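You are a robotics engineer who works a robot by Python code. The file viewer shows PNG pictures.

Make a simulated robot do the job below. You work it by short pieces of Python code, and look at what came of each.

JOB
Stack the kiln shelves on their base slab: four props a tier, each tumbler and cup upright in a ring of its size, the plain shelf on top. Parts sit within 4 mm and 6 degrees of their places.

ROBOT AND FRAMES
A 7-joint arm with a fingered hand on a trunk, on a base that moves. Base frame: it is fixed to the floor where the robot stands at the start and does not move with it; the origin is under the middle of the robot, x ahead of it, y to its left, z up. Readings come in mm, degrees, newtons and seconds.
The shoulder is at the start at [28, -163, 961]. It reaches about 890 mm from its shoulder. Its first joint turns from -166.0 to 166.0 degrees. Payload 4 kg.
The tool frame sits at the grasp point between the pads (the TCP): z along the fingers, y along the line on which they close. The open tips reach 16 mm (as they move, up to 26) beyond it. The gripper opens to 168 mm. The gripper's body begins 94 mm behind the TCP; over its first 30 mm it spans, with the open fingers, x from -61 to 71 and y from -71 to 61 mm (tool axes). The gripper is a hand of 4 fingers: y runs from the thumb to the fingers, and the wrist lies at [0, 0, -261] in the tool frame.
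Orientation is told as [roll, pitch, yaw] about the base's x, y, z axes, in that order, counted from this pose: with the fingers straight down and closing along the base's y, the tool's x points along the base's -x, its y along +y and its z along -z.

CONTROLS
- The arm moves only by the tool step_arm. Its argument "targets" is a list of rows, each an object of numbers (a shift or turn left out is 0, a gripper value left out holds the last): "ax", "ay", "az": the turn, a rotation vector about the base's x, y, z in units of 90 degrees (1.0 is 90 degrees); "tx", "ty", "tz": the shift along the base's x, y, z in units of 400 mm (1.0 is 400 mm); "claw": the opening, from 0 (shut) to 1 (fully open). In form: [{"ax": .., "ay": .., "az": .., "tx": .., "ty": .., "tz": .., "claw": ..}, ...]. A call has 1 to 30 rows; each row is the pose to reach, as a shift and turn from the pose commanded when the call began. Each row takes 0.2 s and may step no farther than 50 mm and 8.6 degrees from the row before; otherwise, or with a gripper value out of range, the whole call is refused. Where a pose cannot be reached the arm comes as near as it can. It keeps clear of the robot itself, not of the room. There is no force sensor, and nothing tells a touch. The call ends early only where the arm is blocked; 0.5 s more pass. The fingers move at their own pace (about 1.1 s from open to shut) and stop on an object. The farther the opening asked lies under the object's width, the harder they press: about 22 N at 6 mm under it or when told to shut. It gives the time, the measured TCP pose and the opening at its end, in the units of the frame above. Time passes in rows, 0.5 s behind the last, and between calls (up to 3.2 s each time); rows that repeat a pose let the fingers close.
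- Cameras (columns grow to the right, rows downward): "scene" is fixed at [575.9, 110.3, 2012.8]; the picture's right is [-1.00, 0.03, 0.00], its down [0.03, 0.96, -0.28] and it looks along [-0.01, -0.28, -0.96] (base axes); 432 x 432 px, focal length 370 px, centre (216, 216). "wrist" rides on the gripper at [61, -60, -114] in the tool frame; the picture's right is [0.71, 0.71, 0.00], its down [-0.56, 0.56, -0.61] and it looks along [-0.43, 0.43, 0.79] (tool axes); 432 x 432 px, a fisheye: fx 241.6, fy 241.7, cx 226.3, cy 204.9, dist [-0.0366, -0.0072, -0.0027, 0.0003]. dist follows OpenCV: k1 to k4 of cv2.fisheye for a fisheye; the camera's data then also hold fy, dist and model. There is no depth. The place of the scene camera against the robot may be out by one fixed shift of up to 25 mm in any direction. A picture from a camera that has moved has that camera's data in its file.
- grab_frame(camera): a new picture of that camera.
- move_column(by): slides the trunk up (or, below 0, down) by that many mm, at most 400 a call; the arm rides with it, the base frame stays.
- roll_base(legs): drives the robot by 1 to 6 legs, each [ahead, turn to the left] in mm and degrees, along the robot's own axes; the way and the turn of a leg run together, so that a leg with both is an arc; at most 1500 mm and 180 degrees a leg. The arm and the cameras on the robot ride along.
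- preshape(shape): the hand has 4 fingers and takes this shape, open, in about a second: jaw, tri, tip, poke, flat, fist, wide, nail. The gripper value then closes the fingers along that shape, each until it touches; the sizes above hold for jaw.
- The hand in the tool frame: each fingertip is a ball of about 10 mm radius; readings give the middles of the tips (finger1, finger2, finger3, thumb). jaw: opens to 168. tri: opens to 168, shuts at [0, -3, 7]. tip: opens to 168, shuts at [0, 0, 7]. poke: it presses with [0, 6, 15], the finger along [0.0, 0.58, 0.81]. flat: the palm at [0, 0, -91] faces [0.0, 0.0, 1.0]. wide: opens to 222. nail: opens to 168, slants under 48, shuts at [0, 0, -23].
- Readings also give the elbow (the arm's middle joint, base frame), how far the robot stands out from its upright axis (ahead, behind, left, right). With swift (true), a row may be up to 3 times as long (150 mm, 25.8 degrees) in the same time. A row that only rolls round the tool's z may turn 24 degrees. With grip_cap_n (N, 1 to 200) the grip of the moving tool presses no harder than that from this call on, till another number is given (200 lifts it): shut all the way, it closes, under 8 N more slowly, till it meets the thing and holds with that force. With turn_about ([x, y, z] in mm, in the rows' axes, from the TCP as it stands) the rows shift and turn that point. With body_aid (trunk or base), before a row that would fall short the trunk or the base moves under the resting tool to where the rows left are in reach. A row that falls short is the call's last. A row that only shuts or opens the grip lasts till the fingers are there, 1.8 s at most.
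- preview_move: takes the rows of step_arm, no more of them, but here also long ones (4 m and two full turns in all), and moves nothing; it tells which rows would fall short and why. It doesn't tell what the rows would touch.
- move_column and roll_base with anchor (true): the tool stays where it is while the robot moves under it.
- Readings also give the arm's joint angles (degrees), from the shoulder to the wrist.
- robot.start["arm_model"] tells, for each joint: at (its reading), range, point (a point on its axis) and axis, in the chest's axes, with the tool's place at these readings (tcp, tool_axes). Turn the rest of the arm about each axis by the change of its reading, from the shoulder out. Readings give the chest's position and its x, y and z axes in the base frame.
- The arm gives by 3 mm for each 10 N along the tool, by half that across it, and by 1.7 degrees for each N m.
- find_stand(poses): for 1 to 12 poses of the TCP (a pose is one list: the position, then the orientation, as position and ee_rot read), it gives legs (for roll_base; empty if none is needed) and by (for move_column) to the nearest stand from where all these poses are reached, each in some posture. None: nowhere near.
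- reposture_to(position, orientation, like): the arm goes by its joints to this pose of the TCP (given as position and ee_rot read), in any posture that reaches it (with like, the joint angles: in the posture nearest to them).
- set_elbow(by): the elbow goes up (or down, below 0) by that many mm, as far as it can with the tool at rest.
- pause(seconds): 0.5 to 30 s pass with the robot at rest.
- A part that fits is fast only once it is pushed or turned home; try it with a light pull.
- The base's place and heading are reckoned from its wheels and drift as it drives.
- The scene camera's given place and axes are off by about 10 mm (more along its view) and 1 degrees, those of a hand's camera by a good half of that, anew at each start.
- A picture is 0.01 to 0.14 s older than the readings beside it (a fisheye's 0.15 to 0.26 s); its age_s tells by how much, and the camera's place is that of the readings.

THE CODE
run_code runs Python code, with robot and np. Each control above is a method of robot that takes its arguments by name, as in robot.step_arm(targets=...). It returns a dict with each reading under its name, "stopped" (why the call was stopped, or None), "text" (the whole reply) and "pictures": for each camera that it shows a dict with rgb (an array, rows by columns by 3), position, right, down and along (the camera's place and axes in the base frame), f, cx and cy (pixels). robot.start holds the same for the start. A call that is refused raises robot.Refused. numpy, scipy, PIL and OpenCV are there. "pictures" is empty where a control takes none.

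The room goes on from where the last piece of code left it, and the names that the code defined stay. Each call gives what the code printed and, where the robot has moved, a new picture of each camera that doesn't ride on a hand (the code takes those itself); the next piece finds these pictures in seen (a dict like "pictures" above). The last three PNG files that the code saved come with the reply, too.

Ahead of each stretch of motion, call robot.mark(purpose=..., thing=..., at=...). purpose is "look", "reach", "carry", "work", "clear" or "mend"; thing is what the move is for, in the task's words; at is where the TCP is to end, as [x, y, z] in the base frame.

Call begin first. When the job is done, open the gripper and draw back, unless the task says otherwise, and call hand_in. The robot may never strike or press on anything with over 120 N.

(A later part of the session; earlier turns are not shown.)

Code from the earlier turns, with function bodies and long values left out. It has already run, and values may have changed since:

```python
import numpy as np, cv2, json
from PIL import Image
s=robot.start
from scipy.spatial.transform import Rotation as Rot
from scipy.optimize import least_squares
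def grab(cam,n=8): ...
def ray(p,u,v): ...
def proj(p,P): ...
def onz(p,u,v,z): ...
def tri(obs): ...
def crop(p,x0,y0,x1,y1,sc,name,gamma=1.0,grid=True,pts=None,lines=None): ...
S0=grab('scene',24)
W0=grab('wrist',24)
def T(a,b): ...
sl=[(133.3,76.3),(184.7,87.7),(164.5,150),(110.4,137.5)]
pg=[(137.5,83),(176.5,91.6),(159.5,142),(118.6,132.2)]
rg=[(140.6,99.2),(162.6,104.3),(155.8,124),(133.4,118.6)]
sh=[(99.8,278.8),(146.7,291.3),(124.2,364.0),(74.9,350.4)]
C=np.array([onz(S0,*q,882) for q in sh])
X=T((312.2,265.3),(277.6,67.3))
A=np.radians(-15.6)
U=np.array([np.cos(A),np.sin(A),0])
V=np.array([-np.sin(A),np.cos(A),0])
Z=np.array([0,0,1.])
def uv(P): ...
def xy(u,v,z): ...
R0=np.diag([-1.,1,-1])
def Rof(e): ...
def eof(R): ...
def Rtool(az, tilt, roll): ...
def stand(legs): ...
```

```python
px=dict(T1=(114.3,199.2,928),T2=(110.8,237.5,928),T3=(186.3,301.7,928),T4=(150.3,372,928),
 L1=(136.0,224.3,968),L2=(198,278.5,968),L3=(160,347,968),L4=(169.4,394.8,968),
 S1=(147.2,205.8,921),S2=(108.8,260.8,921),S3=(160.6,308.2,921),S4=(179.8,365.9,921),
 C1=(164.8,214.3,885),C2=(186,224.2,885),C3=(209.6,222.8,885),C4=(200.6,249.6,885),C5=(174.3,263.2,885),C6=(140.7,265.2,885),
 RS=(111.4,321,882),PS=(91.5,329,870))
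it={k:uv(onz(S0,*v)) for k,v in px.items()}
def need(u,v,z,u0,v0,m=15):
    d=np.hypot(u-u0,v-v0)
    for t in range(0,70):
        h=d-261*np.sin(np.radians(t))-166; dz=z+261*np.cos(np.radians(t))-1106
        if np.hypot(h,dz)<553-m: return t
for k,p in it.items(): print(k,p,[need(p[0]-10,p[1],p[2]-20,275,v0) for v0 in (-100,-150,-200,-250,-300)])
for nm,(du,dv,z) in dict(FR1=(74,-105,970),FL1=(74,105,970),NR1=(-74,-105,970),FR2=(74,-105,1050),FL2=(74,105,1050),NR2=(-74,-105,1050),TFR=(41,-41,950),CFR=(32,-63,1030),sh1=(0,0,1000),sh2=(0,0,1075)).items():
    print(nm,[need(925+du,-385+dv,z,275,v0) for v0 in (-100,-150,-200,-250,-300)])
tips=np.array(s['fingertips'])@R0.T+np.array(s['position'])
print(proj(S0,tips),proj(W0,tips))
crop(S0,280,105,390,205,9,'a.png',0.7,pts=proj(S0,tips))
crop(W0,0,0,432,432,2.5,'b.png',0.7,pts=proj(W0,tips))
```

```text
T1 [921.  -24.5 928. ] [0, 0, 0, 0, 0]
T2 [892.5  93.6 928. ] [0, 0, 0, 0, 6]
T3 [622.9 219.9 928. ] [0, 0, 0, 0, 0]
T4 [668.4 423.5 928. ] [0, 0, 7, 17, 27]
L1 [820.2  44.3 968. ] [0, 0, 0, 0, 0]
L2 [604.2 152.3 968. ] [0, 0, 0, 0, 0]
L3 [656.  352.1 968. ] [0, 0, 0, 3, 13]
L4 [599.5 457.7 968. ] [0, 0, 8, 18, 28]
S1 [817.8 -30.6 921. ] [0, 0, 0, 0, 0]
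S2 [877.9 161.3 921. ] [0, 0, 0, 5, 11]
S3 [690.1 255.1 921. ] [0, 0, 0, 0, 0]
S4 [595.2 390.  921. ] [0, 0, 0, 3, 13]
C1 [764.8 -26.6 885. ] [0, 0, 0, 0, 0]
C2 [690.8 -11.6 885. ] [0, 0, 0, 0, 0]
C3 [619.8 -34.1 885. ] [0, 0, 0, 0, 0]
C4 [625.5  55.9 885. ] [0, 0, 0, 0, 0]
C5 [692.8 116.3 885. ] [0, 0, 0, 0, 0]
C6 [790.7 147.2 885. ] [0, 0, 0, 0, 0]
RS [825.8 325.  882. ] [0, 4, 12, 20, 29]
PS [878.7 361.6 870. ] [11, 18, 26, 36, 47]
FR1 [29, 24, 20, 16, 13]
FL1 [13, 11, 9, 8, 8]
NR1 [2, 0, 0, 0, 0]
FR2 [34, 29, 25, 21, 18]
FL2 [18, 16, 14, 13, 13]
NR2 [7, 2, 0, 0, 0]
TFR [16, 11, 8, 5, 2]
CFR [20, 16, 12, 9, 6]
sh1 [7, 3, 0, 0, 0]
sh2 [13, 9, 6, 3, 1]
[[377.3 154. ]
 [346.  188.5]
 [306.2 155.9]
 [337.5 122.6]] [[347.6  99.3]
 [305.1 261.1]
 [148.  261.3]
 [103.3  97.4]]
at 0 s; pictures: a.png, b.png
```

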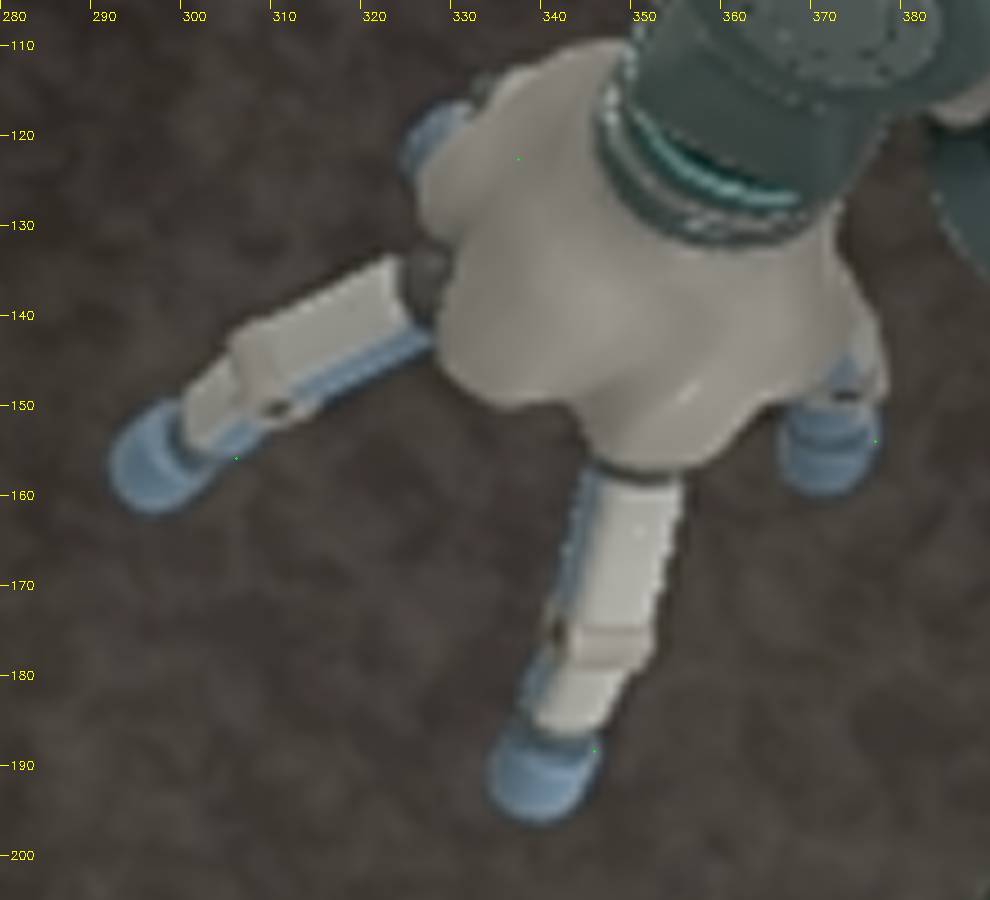

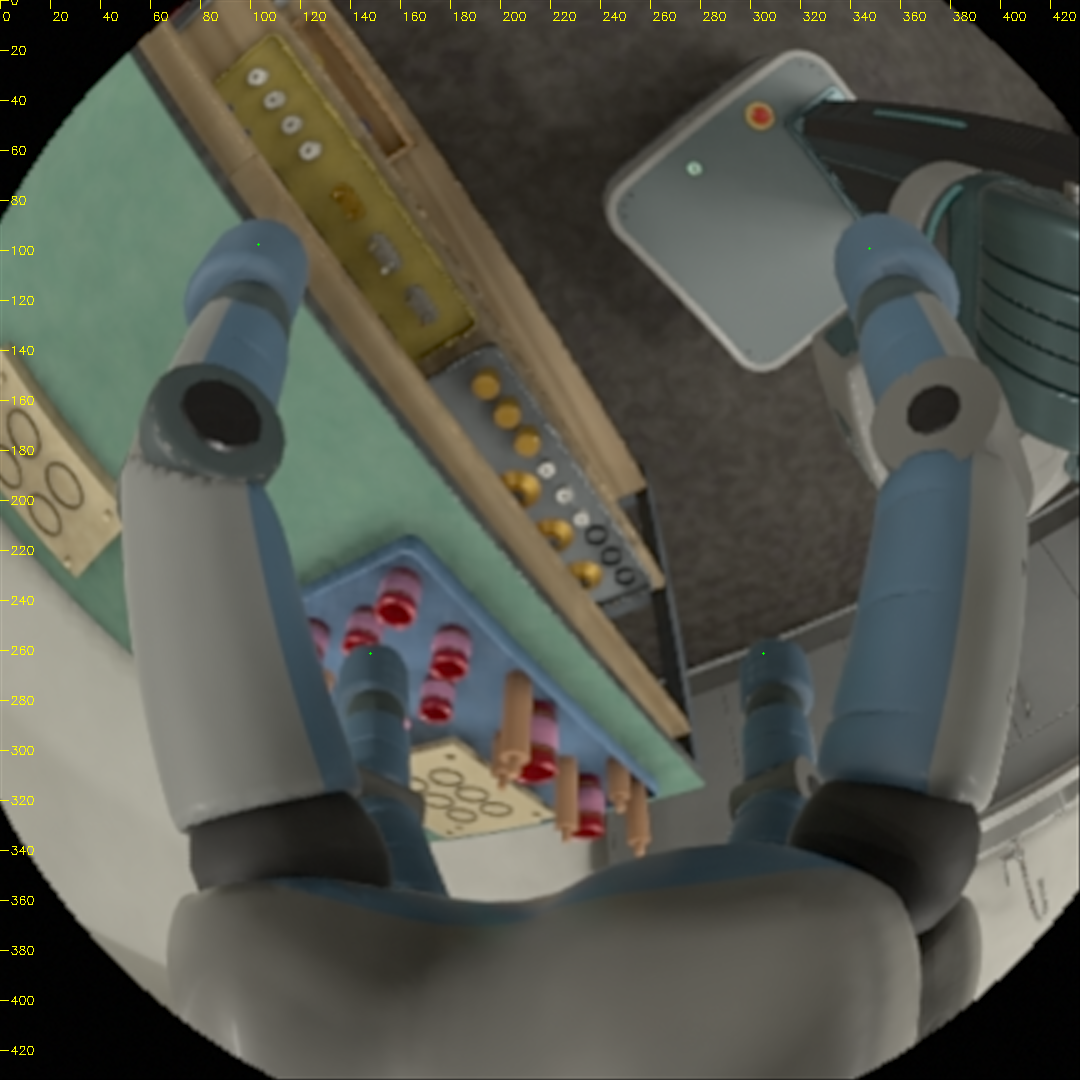

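```python
def adj(p,d):
    q=dict(p); Rm=np.stack([p['right'],p['down'],p['along']],1)
    u_,_,vt=np.linalg.svd(Rm); Rm=u_@vt
    q['position']=p['position']+Rm@d[:3]; Rm=Rm@Rot.from_rotvec(np.radians(d[3:6])).as_matrix()
    q['right'],q['down'],q['along']=Rm.T; return q
sh0=[((155.8,124.0),(25.6,194.0),0),((162.5,104.2),(9.4,173.2),0),((133.4,118.6),(17.6,205.8),0),((110.4,137.5),(30.5,231),0),
((146.7,291.3),(179.9,302.4),1),((124.2,364.0),(214.4,325.5),1),((74.9,350.4),(183.6,330.9),1),((128.2,302.7),(178.2,310.7),1),((121.8,322.9),(188.9,317.4),1),((115.2,344),(198.2,323.4),1),((94,338.1),(184.5,326),1),
((209.6,222.8),(158,244.8),2),((200.6,249.6),(179.5,267),2),((174.3,263.2),(174,283.8),2),((198,278.5),(205,309),3),((160,347),(225.8,335),3),((169.4,394.8),(255.8,340.8),3),((312.2,265.3),(277.6,67.3),4),((54.3,358.6),(179.6,332.8),5)]
X0=np.array([tri([(S0,*a),(W0,*b)])[0] for a,b,g in sh0]); G=np.array([g for a,b,g in sh0])
stip=np.array([(371.7,155.5),(339.5,191.5),(296.8,157),(328.5,121.5)])
def f(x):
    Sc=adj(S0,x[:6]);Wc=adj(W0,x[6:12]);zs=x[14:20];P=np.c_[x[20:].reshape(-1,2),zs[G]]
    ft=np.array(s['fingertips']).copy(); ft[:,:2]*=1+x[12]/94; ft[:,2]+=x[13]
    tp=ft@R0.T+np.array(s['position'])
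    return np.r_[(proj(Sc,P)-[a for a,b,g in sh0]).ravel()/0.3,(proj(Wc,P)-[b for a,b,g in sh0]).ravel()/0.4,(proj(Sc,tp)-stip).ravel()/0.8,x[:3]/16,x[3:6]/0.7,x[6:9]/3,x[9:12]/0.4,x[12:14]/4]
x0=np.r_[np.zeros(14),[X0[G==g,2].mean() for g in range(6)],X0[:,:2].ravel()]
r=least_squares(f,x0); print(r.cost,r.x[:20])
SC=adj(S0,r.x[:6]); zs=r.x[14:20]; print(SC['position'])
dz=zs[1]-882
it={k:uv(onz(SC,v[0],v[1],v[2]+dz)) for k,v in px.items()}
for k in it: print(k,it[k])
print('pegs',np.array([uv(onz(SC,*q,zs[0]+2)) for q in pg]))
print('edge',np.array([uv(onz(SC,*q,837+dz)) for q in [(275,84),(192,431),(235,250)]]))
print('base',[onz(SC,*q,zs[4]-h) for q in [(272,300),(300,253),(300,354)] for h in (0,60)])
Wc=adj(W0,r.x[6:12]);print([onz(Wc,*q,zs[4]) for q in [(242,84),(304,148),(272,121),(275,48),(320,20)]])
```

```text
10.800130139669564 [ 17.8  -1.6  11.6   0.1   0.2   0.1  -0.2  -0.5  -2.3  -0.2  -0.1   0.3   4.5   1.9 874.  896.6 900.2 979.1 235.4 885. ]
[ 558.   106.  2002.1]
T1 [891.7 -31.3 942.6]
T2 [864.1  84.1 942.6]
T3 [601.2 208.2 942.6]
T4 [646.1 406.8 942.6]
L1 [793.4  36.5 982.6]
L2 [582.9 142.4 982.6]
L3 [633.9 337.2 982.6]
L4 [579.1 440.3 982.6]
S1 [791.  -37.1 935.6]
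S2 [850.1 150.3 935.6]
S3 [666.9 242.3 935.6]
S4 [574.7 374.3 935.6]
C1 [739.4 -33.4 899.6]
C2 [667.1 -18.5 899.6]
C3 [597.5 -40.4 899.6]
C4 [603.4  47.6 899.6]
C5 [669.3 106.6 899.6]
C6 [765.  136.5 899.6]
RS [799.6 310.2 896.6]
PS [851.4 345.7 884.6]
pegs [[ 973.7 -483.9  876. ]
 [ 830.  -483.4  876. ]
 [ 832.5 -279.9  876. ]
 [ 977.6 -281.7  876. ]]
edge [[ 499.1 -616.7  851.6]
 [ 502.4  537.4  851.6]
 [ 501.8   13.8  851.6]]
base [array([287. ,  -1.9, 235.4]), array([277.8,  -5.5, 175.4]), array([ 135.3, -219.7,  235.4]), array([ 121. , -230.7,  175.4]), array([178.6, 238.1, 235.4]), array([165.7, 242.6, 175.4])]
[array([ 245.6, -204.1,  235.4]), array([237.9, 219.2, 235.4]), array([266.6,   9.8, 235.4]), array([  32. , -229.6,  235.4]), array([-220.8, -210.6,  235.4])]
at 0 s; pictures: none, as the robot has not moved
```

```python
robot.mark(purpose='reach',thing='prop',at=[238,-304,1208])
r=robot.move_column(by=65); print(r['text'])
ST=r
def rowof(P,R,P0,Rc,claw=None):
    d=(np.asarray(P)-P0)/400; a=Rot.from_matrix(R@Rc.T).as_rotvec()/(np.pi/2)
    row=dict(tx=float(d[0]),ty=float(d[1]),tz=float(d[2]),ax=float(a[0]),ay=float(a[1]),az=float(a[2]))
    if claw is not None: row['claw']=float(claw)
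    return row
P0=np.array(r['position']);Rc=Rof(r['ee_rot'])
def pv(poses):
    return robot.preview_move(targets=[rowof(P,R,P0,Rc) for P,R in poses])['text']
def rel(u,v,z,u0=288,v0=-140): return np.array([62+u-u0,-3+v-v0,z])
mid=(np.array([500,-150,1100]),Rtool(0,0,0))
print('FR2',pv([mid,(rel(974,-484,1065),Rtool(-27,27,0))]))
print('plain pick',pv([mid,(rel(700,200,1000),Rtool(90,8,0)),(rel(851,313,880),Rtool(90,8,0))]))
print('plain place',pv([mid,(rel(904,-349,1090),Rtool(-90,8,0))]))
```

```text
t: 1.3
position: [239.6, -304.8, 1208.3]
ee_rot: [0.1, 0.0, 0.1]
finger_gap: 167.9
shape: jaw
fingertips: [[92.4, 0.1, 7.0], [-0.6, 93.1, 7.2], [-92.6, 0.7, 6.8], [0.2, -94.0, 7.0]]
joint angles: [100.4, -66.3, -11.7, 88.3, 0.0, 103.4, -124.1]
elbow: [15.0, -153.1, 1367.3]
trunk travel left (down, up): [-590.0, 0.0]
robot x, y, heading: [2.0, -3.2, -0.1]
stands out: [344.0, 255.0, 267.0, 410.0]
chest position: [-0.2, -0.4, 1103.6]
chest axes: [[1.0, 0.0, -0.0001], [0.0, 1.0, 0.0001], [0.0001, -0.0001, 1.0]]
FR2 every row is in reach
fingertips at the last pose, as now bent (base frame): [[665.0, -352.0, 1022.0], [754.0, -257.0, 1040.0], [835.0, -344.0, 1097.0], [745.0, -439.0, 1078.0]]
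plain pick every row is in reach
fingertips at the last pose, as now bent (base frame): [[531.0, 452.0, 873.0], [624.0, 543.0, 886.0], [717.0, 451.0, 873.0], [624.0, 359.0, 861.0]]
plain place would fall short: row 2 (row 2: the arm can't take that pose from this posture; short by 76.0 mm and 3.0 degrees; another posture of the arm reaches the last pose; with body_aid the robot looks for a place from which the rows are in reach)
fingertips at the last pose, as now bent (base frame): [[584.0, -212.0, 1083.0], [677.0, -121.0, 1070.0], [770.0, -213.0, 1083.0], [677.0, -305.0, 1097.0]]
at 1 s; pictures: scene
```

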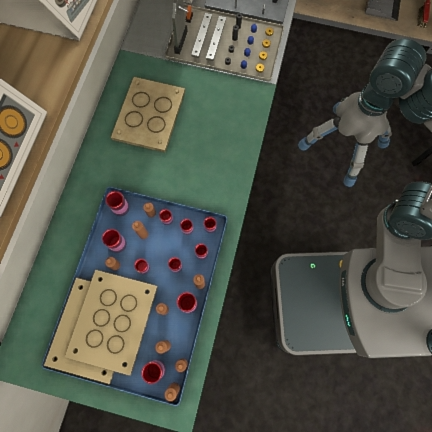

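```python
AM=s['arm_model']; Q0=np.array(AM['at']); QP=np.array(AM['point']); QA=np.array(AM['axis']); QR=np.array(AM['range'])
def fk(q):
    Rm=np.eye(3); t=np.zeros(3); pts=[]
    for i in range(7):
        pts.append(Rm@QP[i]+t)
        Ri=Rot.from_rotvec(QA[i]*np.radians(q[i]-Q0[i])).as_matrix()
        t=Rm@(QP[i]-Ri@QP[i])+t; Rm=Rm@Ri
    return Rm@np.array(AM['tcp'])+t, Rm@np.array(AM['tool_axes']).T, np.array(pts)
def ik(P,R,q0,ch=None,Rch=None,w=0.02):
    ch=np.array(ST['chest position']) if ch is None else ch; Rch=np.array(ST['chest axes']).T if Rch is None else Rch
    def f(q):
        p,Rm,_=fk(q); return np.r_[Rch@p+ch-P,200*Rot.from_matrix(Rch@Rm@R.T).as_rotvec(),w*(q-q0)]
    r=least_squares(f,np.clip(q0,QR[:,0]+1e-3,QR[:,1]-1e-3),bounds=(QR[:,0],QR[:,1])); return r.x,np.linalg.norm(r.fun[:6])
q=np.array(ST['joint angles']); print(fk(q)[0]+ST['chest position'])
for P,R in [mid,(rel(904,-349,1090),Rtool(-90,8,0)),(rel(974,-484,1065),Rtool(-27,27,0)),(rel(851,313,880),Rtool(90,8,0))]:
    print(ik(P,R,q))
for u in (800,840,860,880,904):
    print(u,pv([mid,(rel(u,-349,1090),Rtool(-90,8,0))]).split('\n')[0])
for yaw in (0,-90,-180):
  for u in (860,904):
    print(yaw,u,pv([(mid[0],Rtool(0,0,yaw/2)),(rel(800,-300,1000),Rtool(0,0,yaw)),(rel(u,-349,1000),Rtool(-90,8,yaw)),(rel(u,-349,1090),Rtool(-90,8,yaw))]).split('\n')[0])
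```

```text
[ 238.8 -305.  1208.4]
(array([ 70.8, -71.9,  13.7,  81.2,   0.1,  85. , -89. ]), np.float64(0.03280123577060881))
(array([  11.8,    0.8,   34.6,   54.3,   41.9,   82.1, -144.9]), np.float64(22.63380390011927))
(array([  49.7,  -31.8,   48.2,   39.9,    9.8,   64.9, -117.7]), np.float64(0.03727624039608438))
(array([-22.7, -15. ,  68.3,  34.8, -19.6,  70.9, -33.4]), np.float64(0.1615921969485588))
800 every row is in reach
840 would fall short: row 2 (row 2: the arm can't take that pose from this posture; short by 12.0 mm and 1.0 degrees; another posture of the arm reaches the last pose; with body_aid the robot looks for a place from which the rows are in reach)
860 would fall short: row 2 (row 2: the arm can't take that pose from this posture; short by 33.0 mm and 2.0 degrees; another posture of the arm reaches the last pose; with body_aid the robot looks for a place from which the rows are in reach)
880 would fall short: row 2 (row 2: the arm can't take that pose from this posture; short by 52.0 mm and 3.0 degrees; another posture of the arm reaches the last pose; with body_aid the robot looks for a place from which the rows are in reach)
904 would fall short: row 2 (row 2: the arm can't take that pose from this posture; short by 76.0 mm and 3.0 degrees; another posture of the arm reaches the last pose; with body_aid the robot looks for a place from which the rows are in reach)
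0 860 would fall short: row 4 (row 4: the arm can't take that pose from this posture; short by 24.0 mm and 0.0 degrees; another posture of the arm reaches the last pose; with body_aid the robot looks for a place from which the rows are in reach)
0 904 would fall short: row 4 (row 4: the arm can't take that pose from this posture; short by 68.0 mm and 0.0 degrees; another posture of the arm reaches the last pose; with body_aid the robot looks for a place from which the rows are in reach)
-90 860 would fall short: row 4 (row 4: the arm can't take that pose from this posture; short by 23.0 mm and 0.0 degrees; another posture of the arm reaches the last pose; with body_aid the robot looks for a place from which the rows are in reach)
-90 904 would fall short: row 4 (row 4: the arm can't take that pose from this posture; short by 68.0 mm and 0.0 degrees; another posture of the arm reaches the last pose; with body_aid the robot looks for a place from which the rows are in reach)
-180 860 would fall short: row 2, 3, 4 (row 2: joint 5, 7 at its end (1 is at the shoulder); short by 11.0 mm and 23.0 degrees; another posture of the arm reaches the last pose; with body_aid the robot looks for a place from which the rows are in reach)
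-180 904 would fall short: row 2, 3, 4 (row 2: joint 5, 7 at its end (1 is at the shoulder); short by 11.0 mm and 23.0 degrees; another posture of the arm reaches the last pose; with body_aid the robot looks for a place from which the rows are in reach)
at 1 s; pictures: scene
```

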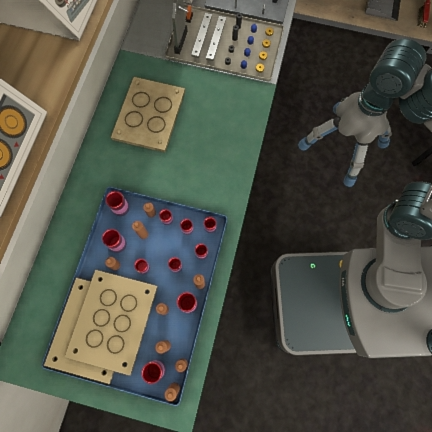

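```python
W1=grab('wrist',16); W1['st']=ST
robot.mark(purpose='reach',thing='prop',at=[float(a) for a in xy(440,-460,1208)])
r=robot.roll_base(legs=[[0,-95.5],[184.5*np.radians(80),80],[15,0]]); print(r['text']); ST=r
W2=grab('wrist',16); W2['st']=ST
print(uv([*r['robot x, y, heading'][:2],0]))
crop(W2,0,0,432,432,2.8,'b.png',0.7)
S1=grab('scene',8); crop(S1,150,0,432,330,3.5,'a.png',0.7)
```

```text
t: 9.6
position: [280.1, -565.1, 1209.1]
ee_rot: [0.0, 0.0, -17.0]
finger_gap: 167.9
shape: jaw
fingertips: [[92.4, 0.1, 7.0], [-0.6, 93.1, 7.2], [-92.6, 0.7, 6.8], [0.2, -94.0, 7.0]]
joint angles: [100.4, -66.3, -11.9, 88.5, 0.0, 103.4, -124.2]
elbow: [112.6, -354.1, 1367.5]
trunk travel left (down, up): [-588.0, 2.0]
robot x, y, heading: [137.7, -205.1, -16.8]
stands out: [342.0, 255.0, 267.0, 410.0]
chest position: [139.9, -205.7, 1102.8]
chest axes: [[0.9565, -0.2916, 0.0009], [0.2916, 0.9565, 0.0001], [-0.0009, 0.0002, 1.0]]
cut short: leg 2
[ 187.8 -160.5    0. ]
at 10 s; pictures: scene, b.png, a.png
```

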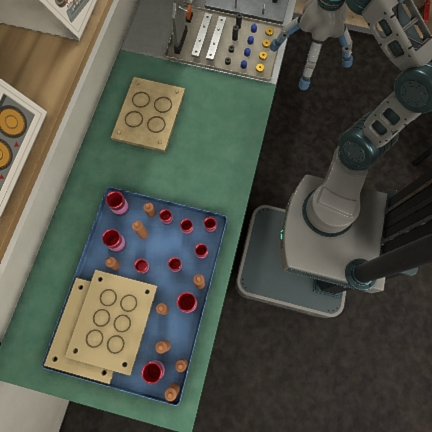

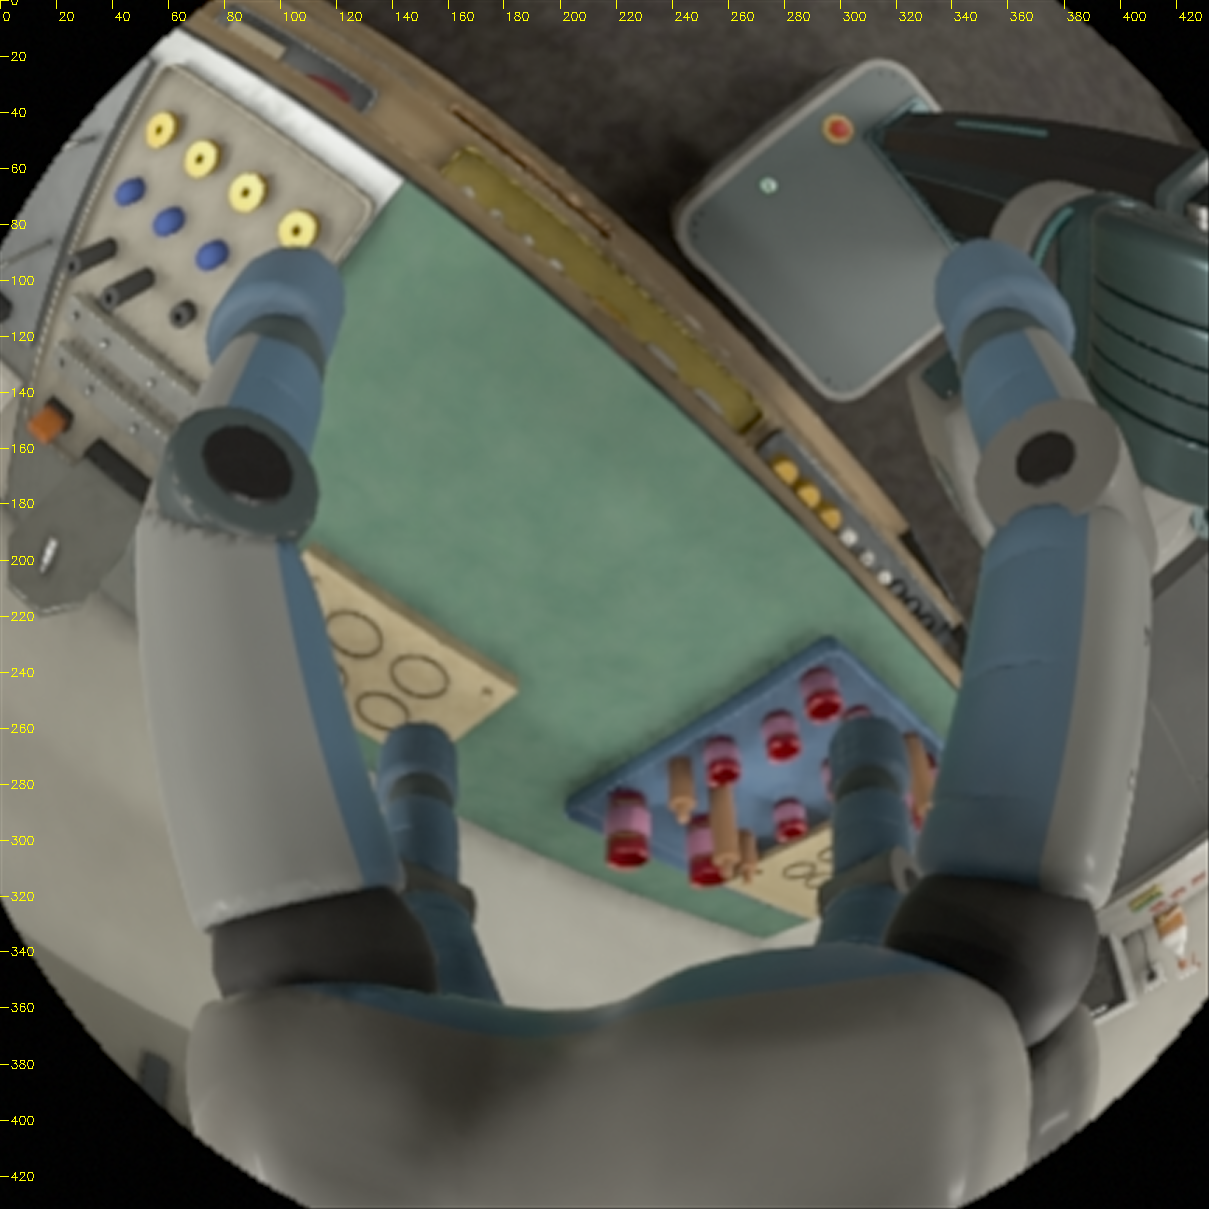

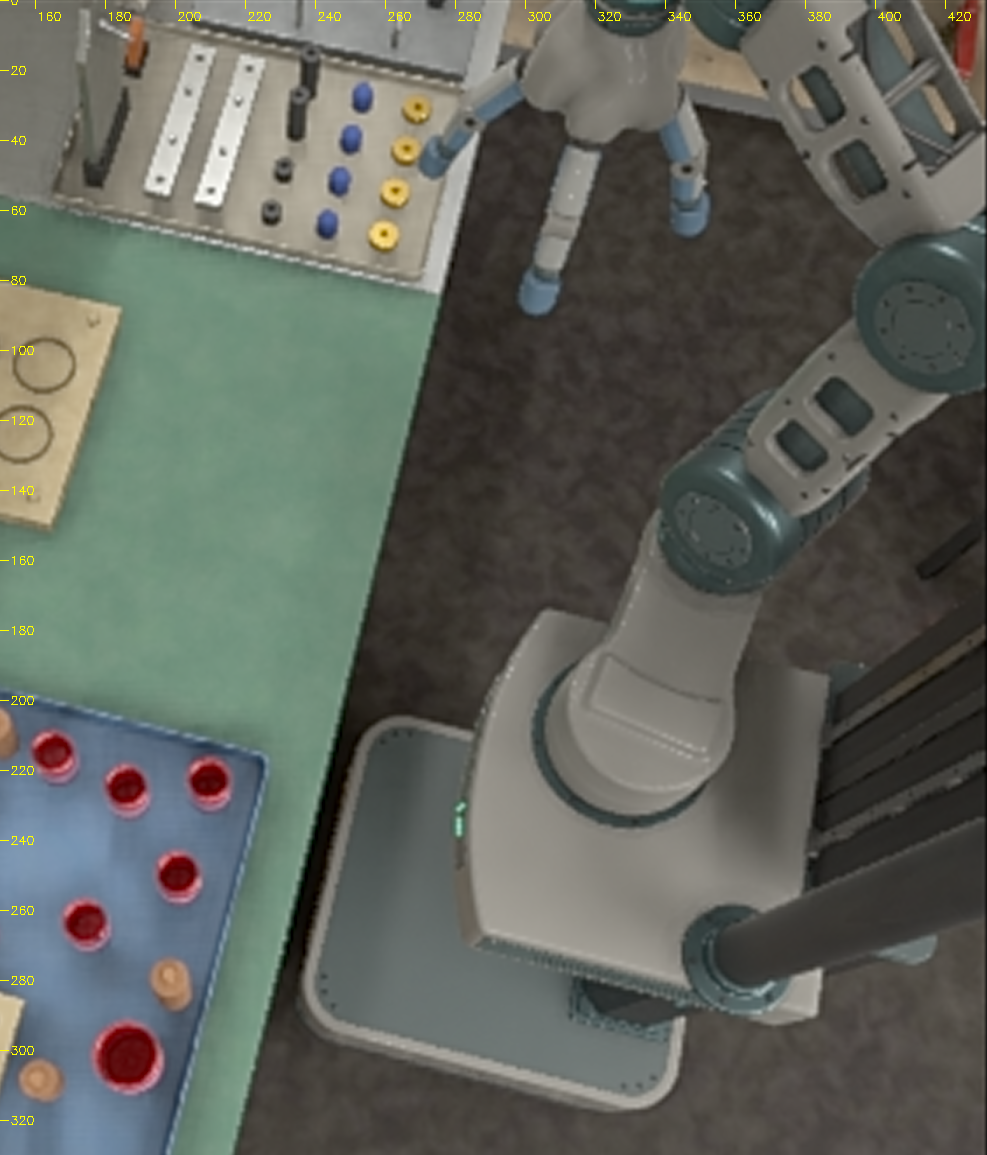

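```python
print(r['stopped'],{k:v for k,v in r.items() if k not in('text','pictures')})
crop(W2,200,50,350,230,6,'a.png',0.55)
crop(W1,130,20,290,230,5.5,'b.png',0.55)
```

```text
None {'stopped': None, 't': 9.6, 'position': [280.1, -565.1, 1209.1], 'ee_rot': [0.0, 0.0, -17.0], 'finger_gap': 167.9, 'shape': 'jaw', 'fingertips': [[92.4, 0.1, 7.0], [-0.6, 93.1, 7.2], [-92.6, 0.7, 6.8], [0.2, -94.0, 7.0]], 'joint angles': [100.4, -66.3, -11.9, 88.5, 0.0, 103.4, -124.2], 'elbow': [112.6, -354.1, 1367.5], 'trunk travel left (down, up)': [-588.0, 2.0], 'robot x, y, heading': [137.7, -205.1, -16.8], 'stands out': [342.0, 255.0, 267.0, 410.0], 'chest position': [139.9, -205.7, 1102.8], 'chest axes': [[0.9565, -0.2916, 0.0009], [0.2916, 0.9565, 0.0001], [-0.0009, 0.0002, 1.0]], 'cut short': 'leg 2'}
at 10 s; pictures: a.png, b.png
```

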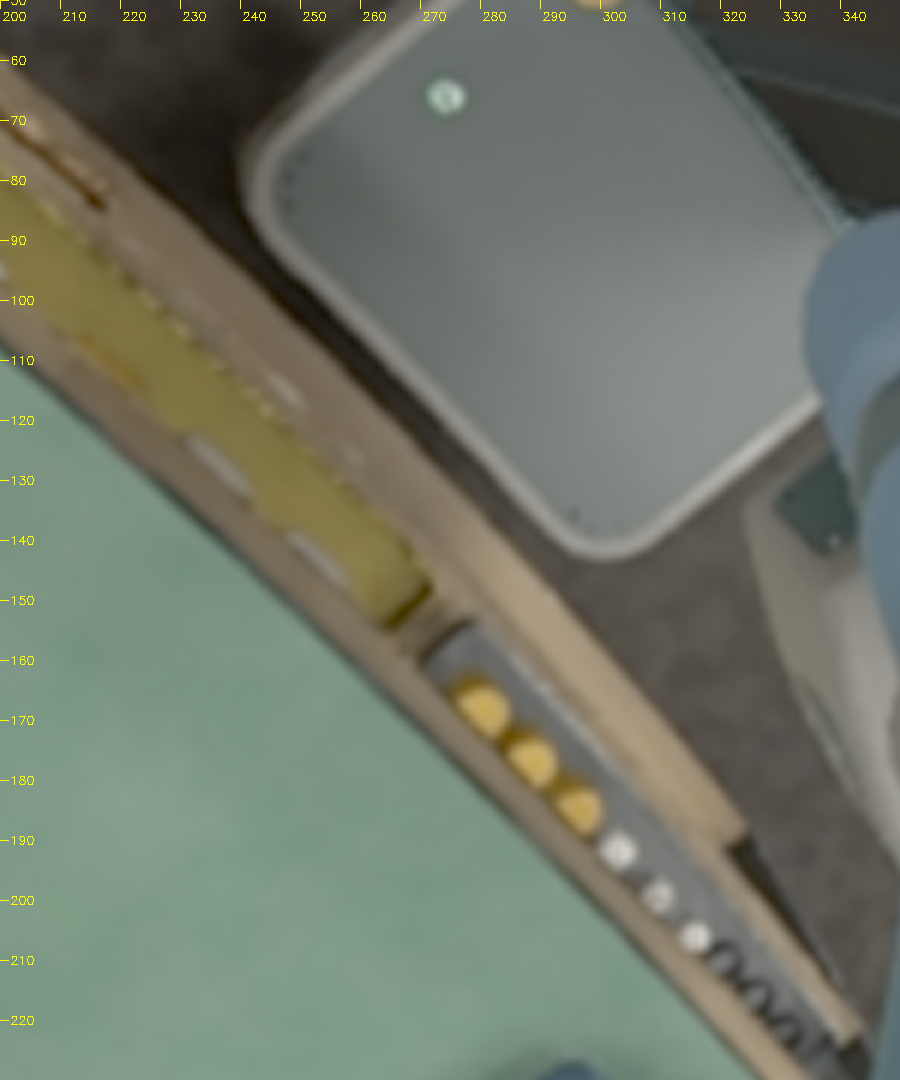

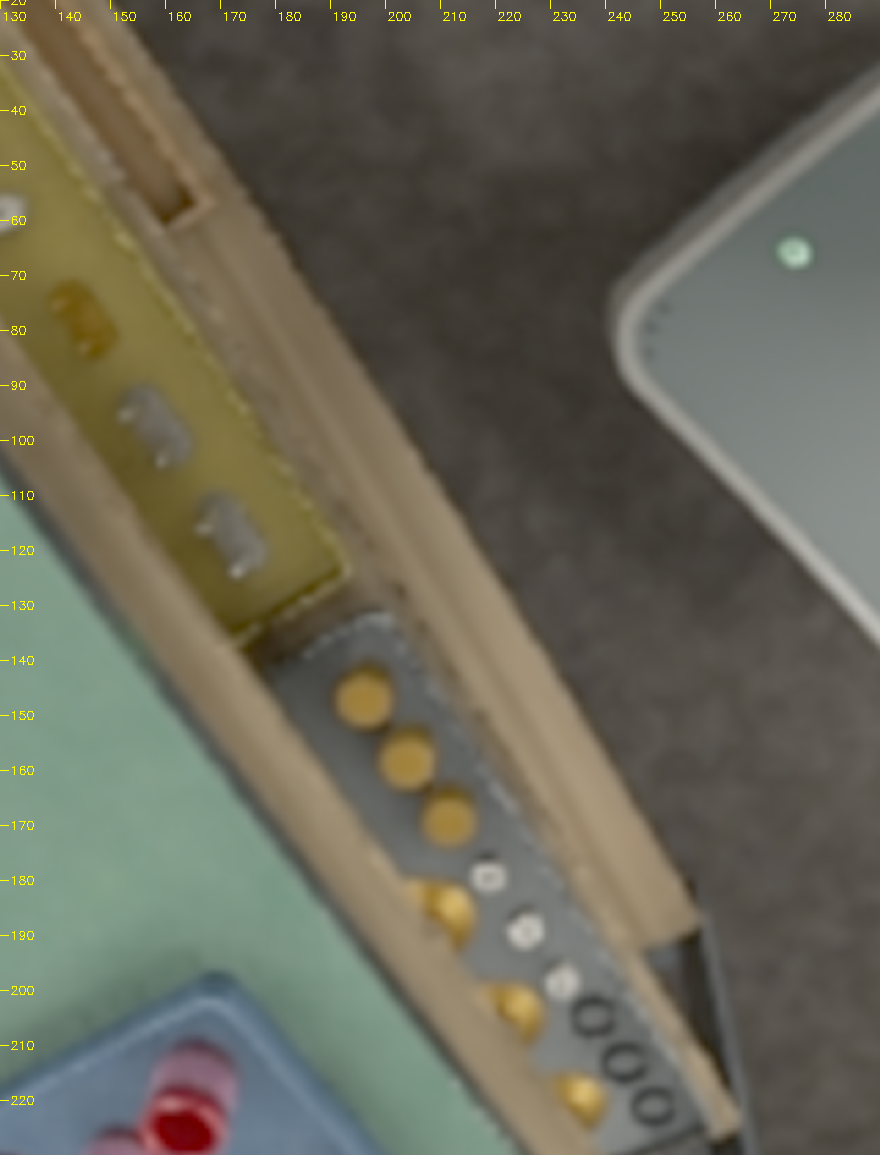

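```python
for a,b in [((257.5,186.5),(324.5,188.8)),((264,222.5),(343.5,222)),((218.7,179.3),(303.2,191.8)),((196,147),(280.7,168.6)),((169,57),(217.5,84.5))]:
    X,e=tri([(W1,*a),(W2,*b)]); print(uv(X),e)
for z in (60,100,150,200,235):
    print(z,'board',[uv(onz(W2,*q,z))[0].round() for q in [(220,76.5),(250,103),(280,135),(300,158)]],[uv(onz(W1,*q,z))[0].round() for q in [(170,48),(210,108),(240,157)]],'base',[uv(onz(W2,*q,z))[0].round() for q in [(250,97),(270,118),(290,139)]], [uv(onz(SC,*q,z))[0].round() for q in [(244.5,222),(233,272)]])
```

```text
[511.4 510.5  78.6] [array([-0.6,  0.7]), array([ 0.3, -0.8])]
[502.7 489.1 434. ] [array([-0.2,  0.3]), array([ 0.1, -0.4])]
[563.4 154.8 436.2] [array([ 0.8, -1.2]), array([-0.4,  1.2])]
[558.7 -28.7 454.9] [array([ 0.8, -1.3]), array([-0.5,  1.4])]
[ 542.7 -421.    39.2] [array([ 0.3, -0.4]), array([-0.2,  0.4])]
60 board [np.float64(496.0), np.float64(494.0), np.float64(502.0), np.float64(508.0)] [np.float64(510.0), np.float64(509.0), np.float64(511.0)] base [np.float64(470.0), np.float64(475.0), np.float64(475.0)] [np.float64(482.0), np.float64(481.0)]
100 board [np.float64(492.0), np.float64(489.0), np.float64(497.0), np.float64(503.0)] [np.float64(502.0), np.float64(502.0), np.float64(503.0)] base [np.float64(466.0), np.float64(471.0), np.float64(471.0)] [np.float64(482.0), np.float64(481.0)]
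150 board [np.float64(487.0), np.float64(484.0), np.float64(492.0), np.float64(497.0)] [np.float64(493.0), np.float64(492.0), np.float64(493.0)] base [np.float64(462.0), np.float64(467.0), np.float64(467.0)] [np.float64(483.0), np.float64(482.0)]
200 board [np.float64(481.0), np.float64(479.0), np.float64(486.0), np.float64(491.0)] [np.float64(483.0), np.float64(483.0), np.float64(484.0)] base [np.float64(458.0), np.float64(462.0), np.float64(462.0)] [np.float64(484.0), np.float64(483.0)]
235 board [np.float64(477.0), np.float64(475.0), np.float64(482.0), np.float64(487.0)] [np.float64(477.0), np.float64(476.0), np.float64(477.0)] base [np.float64(454.0), np.float64(459.0), np.float64(459.0)] [np.float64(484.0), np.float64(483.0)]
at 10 s; pictures: none, as the robot has not moved
```

```python
from scipy.ndimage import map_coordinates
def samp(p,Q,order=1):
    Q=np.asarray(Q); return np.stack([map_coordinates(p['rgb'][...,c],[Q[...,1],Q[...,0]],order=order,mode='nearest') for c in range(3)],-1)
def ortho(p,u0,u1,v0,v1,z,res,name=None,gamma=0.7):
    us=np.arange(u1,u0,-res); vs=np.arange(v1,v0,-res)
    P=us[:,None,None]*U+vs[None,:,None]*V+z*Z
    im=samp(p,proj(p,P),3); out=(255*np.clip(im/255,0,1)**gamma).astype(np.uint8).copy()
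    st=20 if res<0.35 else 50
    for u in range(int(np.ceil(u0/st))*st,int(u1),st):
        Y=int((u1-u)/res); cv2.line(out,(0,Y),(8,Y),(255,255,0),1); cv2.putText(out,str(u),(10,Y+4),0,0.4,(255,255,0),1)
    for v in range(int(np.ceil(v0/st))*st,int(v1),st):
        X=int((v1-v)/res); cv2.line(out,(X,0),(X,8),(255,255,0),1); cv2.putText(out,str(v),(X+2,20),0,0.4,(255,255,0),1)
    if name: Image.fromarray(out).save(name)
    return out
S1=grab('scene',24); S1c=dict(SC); S1c['rgb']=S1['rgb']
ortho(S1c,380,560,-450,150,200,0.5,'a.png',0.5)
us=np.arange(450,520,2.)
for v in (-300,-160,-20):
    P=us[:,None,None]*U+np.arange(v-20,v+20,2.)[None,:,None]*V+200*Z
    print(v,samp(S1c,proj(S1c,P)).mean((1,2)).round().astype(int))
print(us.astype(int))
```

```text
-300 [ 69  63  54  43  32  20  11   6   4   4   4   4   4   4   4   4   3   2   3  10  23  43  67  88  98 100  98  96  94  93  93  93  93  93  94]
-160 [ 89  85  76  60  45  32  20  10   5   3   2   3   3   3   3   3   2   2   2   6  17  36  59  83 100 105 103 101 100  99  99  98  98  96  95]
-20 [106 104  96  80  61  42  25  13   6   4   5   6   6   6   6   6   6   4   3   5  14  31  54  82 103 110 108 105 102 100  99  99  99  99  99]
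[450 452 454 456 458 460 462 464 466 468 470 472 474 476 478 480 482 484 486 488 490 492 494 496 498 500 502 504 506 508 510 512 514 516 518]
at 10 s; pictures: a.png
```

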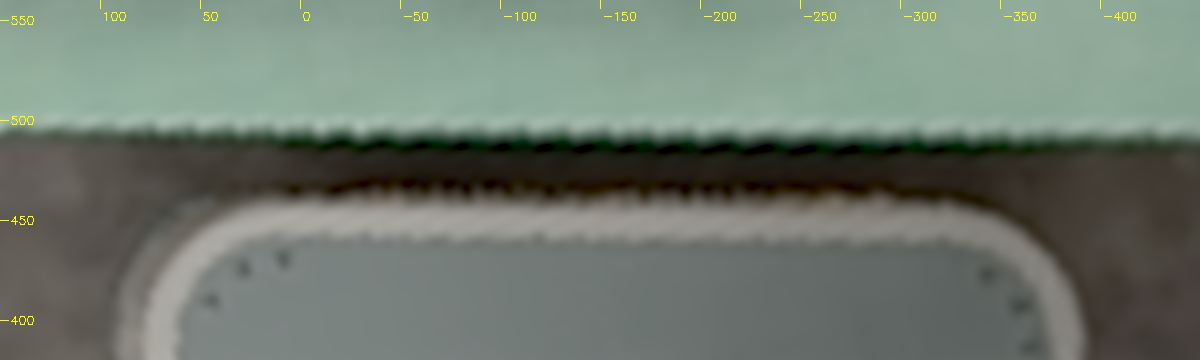

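```python
r=robot.roll_base(legs=[[20,0]]); print(r['text'],r['stopped']); ST=r
W3=grab('wrist',16); W3['st']=ST
print(uv([*r['robot x, y, heading'][:2],0]))
S2=grab('scene',16); S1c['rgb']=S2['rgb']
ortho(S1c,380,560,-450,150,200,0.5,'a.png',0.5)
crop(W3,90,180,350,340,4.8,'b.png',0.7)
```

```text
t: 10.4
position: [296.6, -571.6, 1208.0]
ee_rot: [0.0, -0.1, -17.2]
finger_gap: 167.9
shape: jaw
fingertips: [[92.4, 0.1, 7.0], [-0.6, 93.1, 7.2], [-92.6, 0.7, 6.8], [0.2, -94.0, 7.0]]
joint angles: [100.4, -66.3, -11.9, 88.5, 0.1, 103.4, -124.2]
elbow: [129.1, -359.4, 1367.4]
trunk travel left (down, up): [-588.0, 2.0]
robot x, y, heading: [158.4, -211.4, -17.1]
stands out: [342.0, 258.0, 267.0, 410.0]
chest position: [159.3, -210.5, 1103.3]
chest axes: [[0.9553, -0.2957, 0.0011], [0.2957, 0.9553, 0.0001], [-0.001, 0.0002, 1.0]] None
[ 209.4 -161.     0. ]
at 10 s; pictures: scene, a.png, b.png
```

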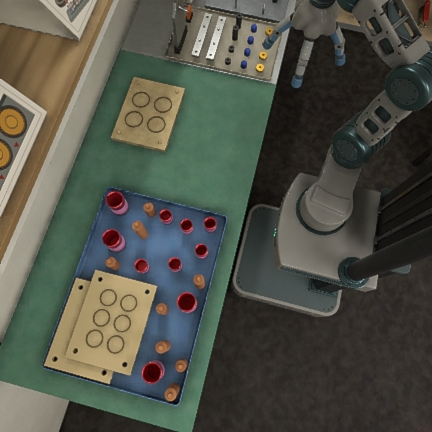

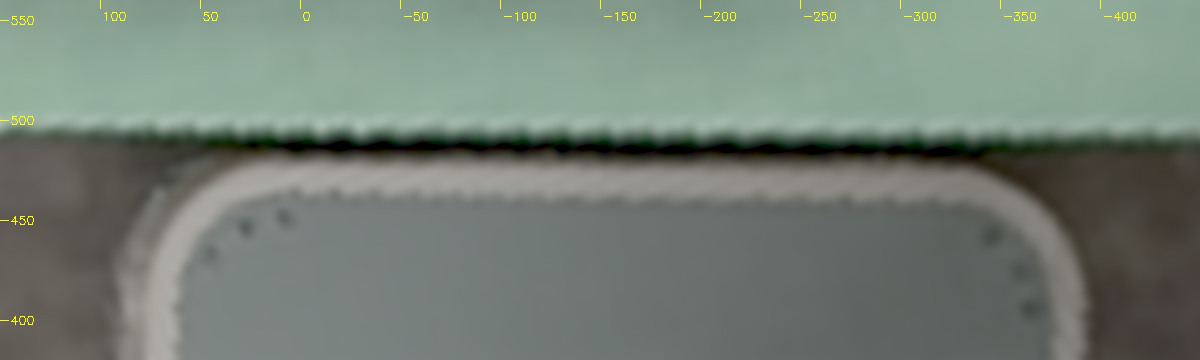

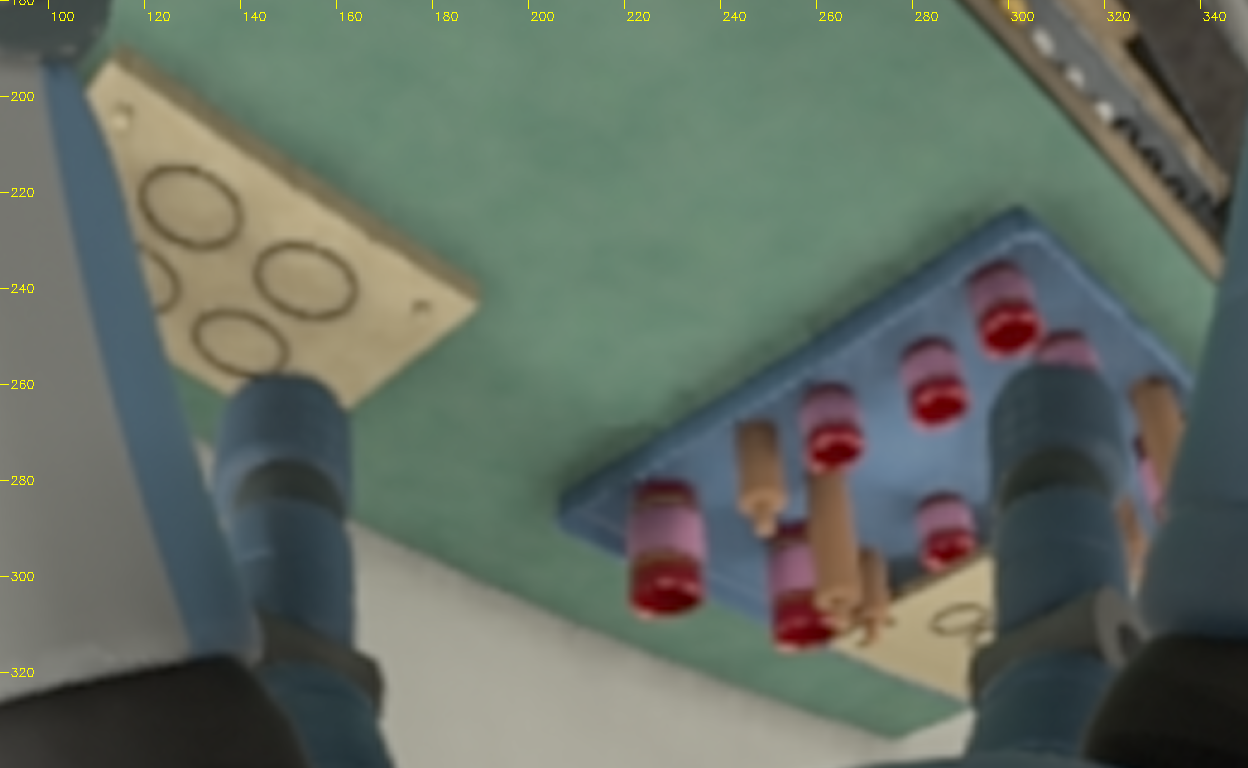

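```python
from scipy.spatial.transform import Slerp
from scipy.interpolate import PchipInterpolator
class H: pass
H.P=np.array(ST['position']); H.R=Rof(ST['ee_rot']); H.claw=1.0; H.log=[]
def Rb(az,tilt,yaw): return Rtool(az-15.6,tilt,yaw-15.6)   # angles in the bench frame
def axis_uv(): 
    c=np.array(ST['chest position'])+np.array(ST['chest axes']).T@QP[0]; return uv(c)
def path(wps,vmax=45.,wmax=7.5,acc=16.,vend=None,rad=40.):
    """wps: list of (P,R,claw or None[,vmax]); rounded corners, eased speed"""
    Ps=[H.P]+[np.asarray(w[0],float) for w in wps]; Rs=[H.R]+[w[1] for w in wps]; cs=[H.claw]
    for w in wps: cs.append(cs[-1] if w[2] is None else w[2])
    vs=[w[3] if len(w)>3 else vmax for w in wps]
    L=[max(np.linalg.norm(Ps[i+1]-Ps[i]),np.degrees(Rot.from_matrix(Rs[i+1]@Rs[i].T).magnitude())*vmax/wmax,1e-3) for i in range(len(wps))]
    S=np.r_[0,np.cumsum(L)]; sl=Slerp(S,Rot.from_matrix(np.array(Rs))); Ps=np.array(Ps)
    lin=lambda t: np.array([np.interp(t,S,Ps[:,k]) for k in range(3)])
    def pos(t):
        for i in range(1,len(S)-1):
            a=min(rad,L[i-1]*.45,L[i]*.45)
            if abs(t-S[i])<a:
                k=(t-S[i]+a)/(2*a); return (1-k)**2*lin(S[i]-a)+2*k*(1-k)*Ps[i]+k*k*lin(S[i]+a)
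        return lin(t)
    g=np.linspace(0,S[-1],600); ds=g[1]; v=np.array([vs[min(np.searchsorted(S,t,side='right')-1,len(vs)-1)] for t in g],float)
    v[0]=v[-1]=1.5
    for i in range(1,600): v[i]=min(v[i],np.sqrt(v[i-1]**2+2*acc*ds))
    for i in range(598,-1,-1): v[i]=min(v[i],np.sqrt(v[i+1]**2+2*acc*ds))
    tt=np.r_[0,np.cumsum(2*ds/(v[1:]+v[:-1]))]; n=max(1,int(np.ceil(tt[-1])))
    ts=np.clip(np.interp(np.linspace(0,tt[-1],n+1)[1:],tt,g),0,S[-1])
    return [(pos(t),sl(t).as_matrix(),float(np.interp(t,S,cs))) for t in ts]
def rows_of(pl): return [rowof(P,R,H.P,H.R,c) for P,R,c in pl]
def prev(pl):
    if len(pl)>30: pl=[pl[i] for i in np.unique(np.linspace(0,len(pl)-1,30).round().astype(int))]
    return robot.preview_move(targets=rows_of(pl))['text'].split('\n')[0]
def run(pl,**kw):
    global ST
    n=int(np.ceil(len(pl)/30)); k=int(np.ceil(len(pl)/n))
    for i in range(0,len(pl),k):
        part=pl[i:i+k]; r=robot.step_arm(targets=rows_of(part),**kw); ST=r
        H.P,H.R,H.claw=part[-1]
        e=np.array(r['position'])-H.P; er=np.degrees(Rot.from_matrix(Rof(r['ee_rot'])@H.R.T).as_rotvec())
        H.log.append((H.P,H.R,e,er,r['joint angles']))
        extra={a:b for a,b in r.items() if a not in s and a!='pictures'}
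        print('t',r['t'],'uv',uv(r['position']),'err',uv(e),np.round(er,2).tolist(),'gap',r['finger_gap'],'q',r['joint angles'],'trunk',r['trunk travel left (down, up)'][1],r['stopped'] or '',extra or '')
        if r['stopped'] or np.linalg.norm(e)>8: print(r['text']); raise RuntimeError('stopped')
    return r
VW={}
def look(name,n=10):
    p=grab('wrist',n); p['st']={k:v for k,v in ST.items() if k!='pictures'}; p['cmd']=(H.P.copy(),H.R.copy()); VW[name]=p; return p
def mark(pur,thing,P): robot.mark(purpose=pur,thing=thing,at=[float(round(a,1)) for a in P])
print(axis_uv())
pl=path([(xy(750,-350,1050),Rb(0,0,-50),1.0)])
print(len(pl),prev(pl))
mark('look','base slab',pl[-1][0]); run(pl)
p=look('v1'); crop(p,0,0,432,432,2.8,'a.png',0.7); print(p['position'],uv(p['position']))
```

```text
[ 270.2 -161.6  943.7]
11 every row is in reach
t 13.1 uv [ 750.8 -349.9 1049.1] err [ 0.8  0.1 -0.9] [0.13, -0.05, -0.2] gap 167.9 q [64.6, -60.9, 21.0, 81.1, -0.8, 77.9, -44.4] trunk 2.0  {"joints allow a turn about the tool's z of": [220.0, -130.0]}
[ 549.2 -508.8 1163.2] [ 665.8 -342.4 1163.2]
at 13 s; pictures: scene, a.png
```

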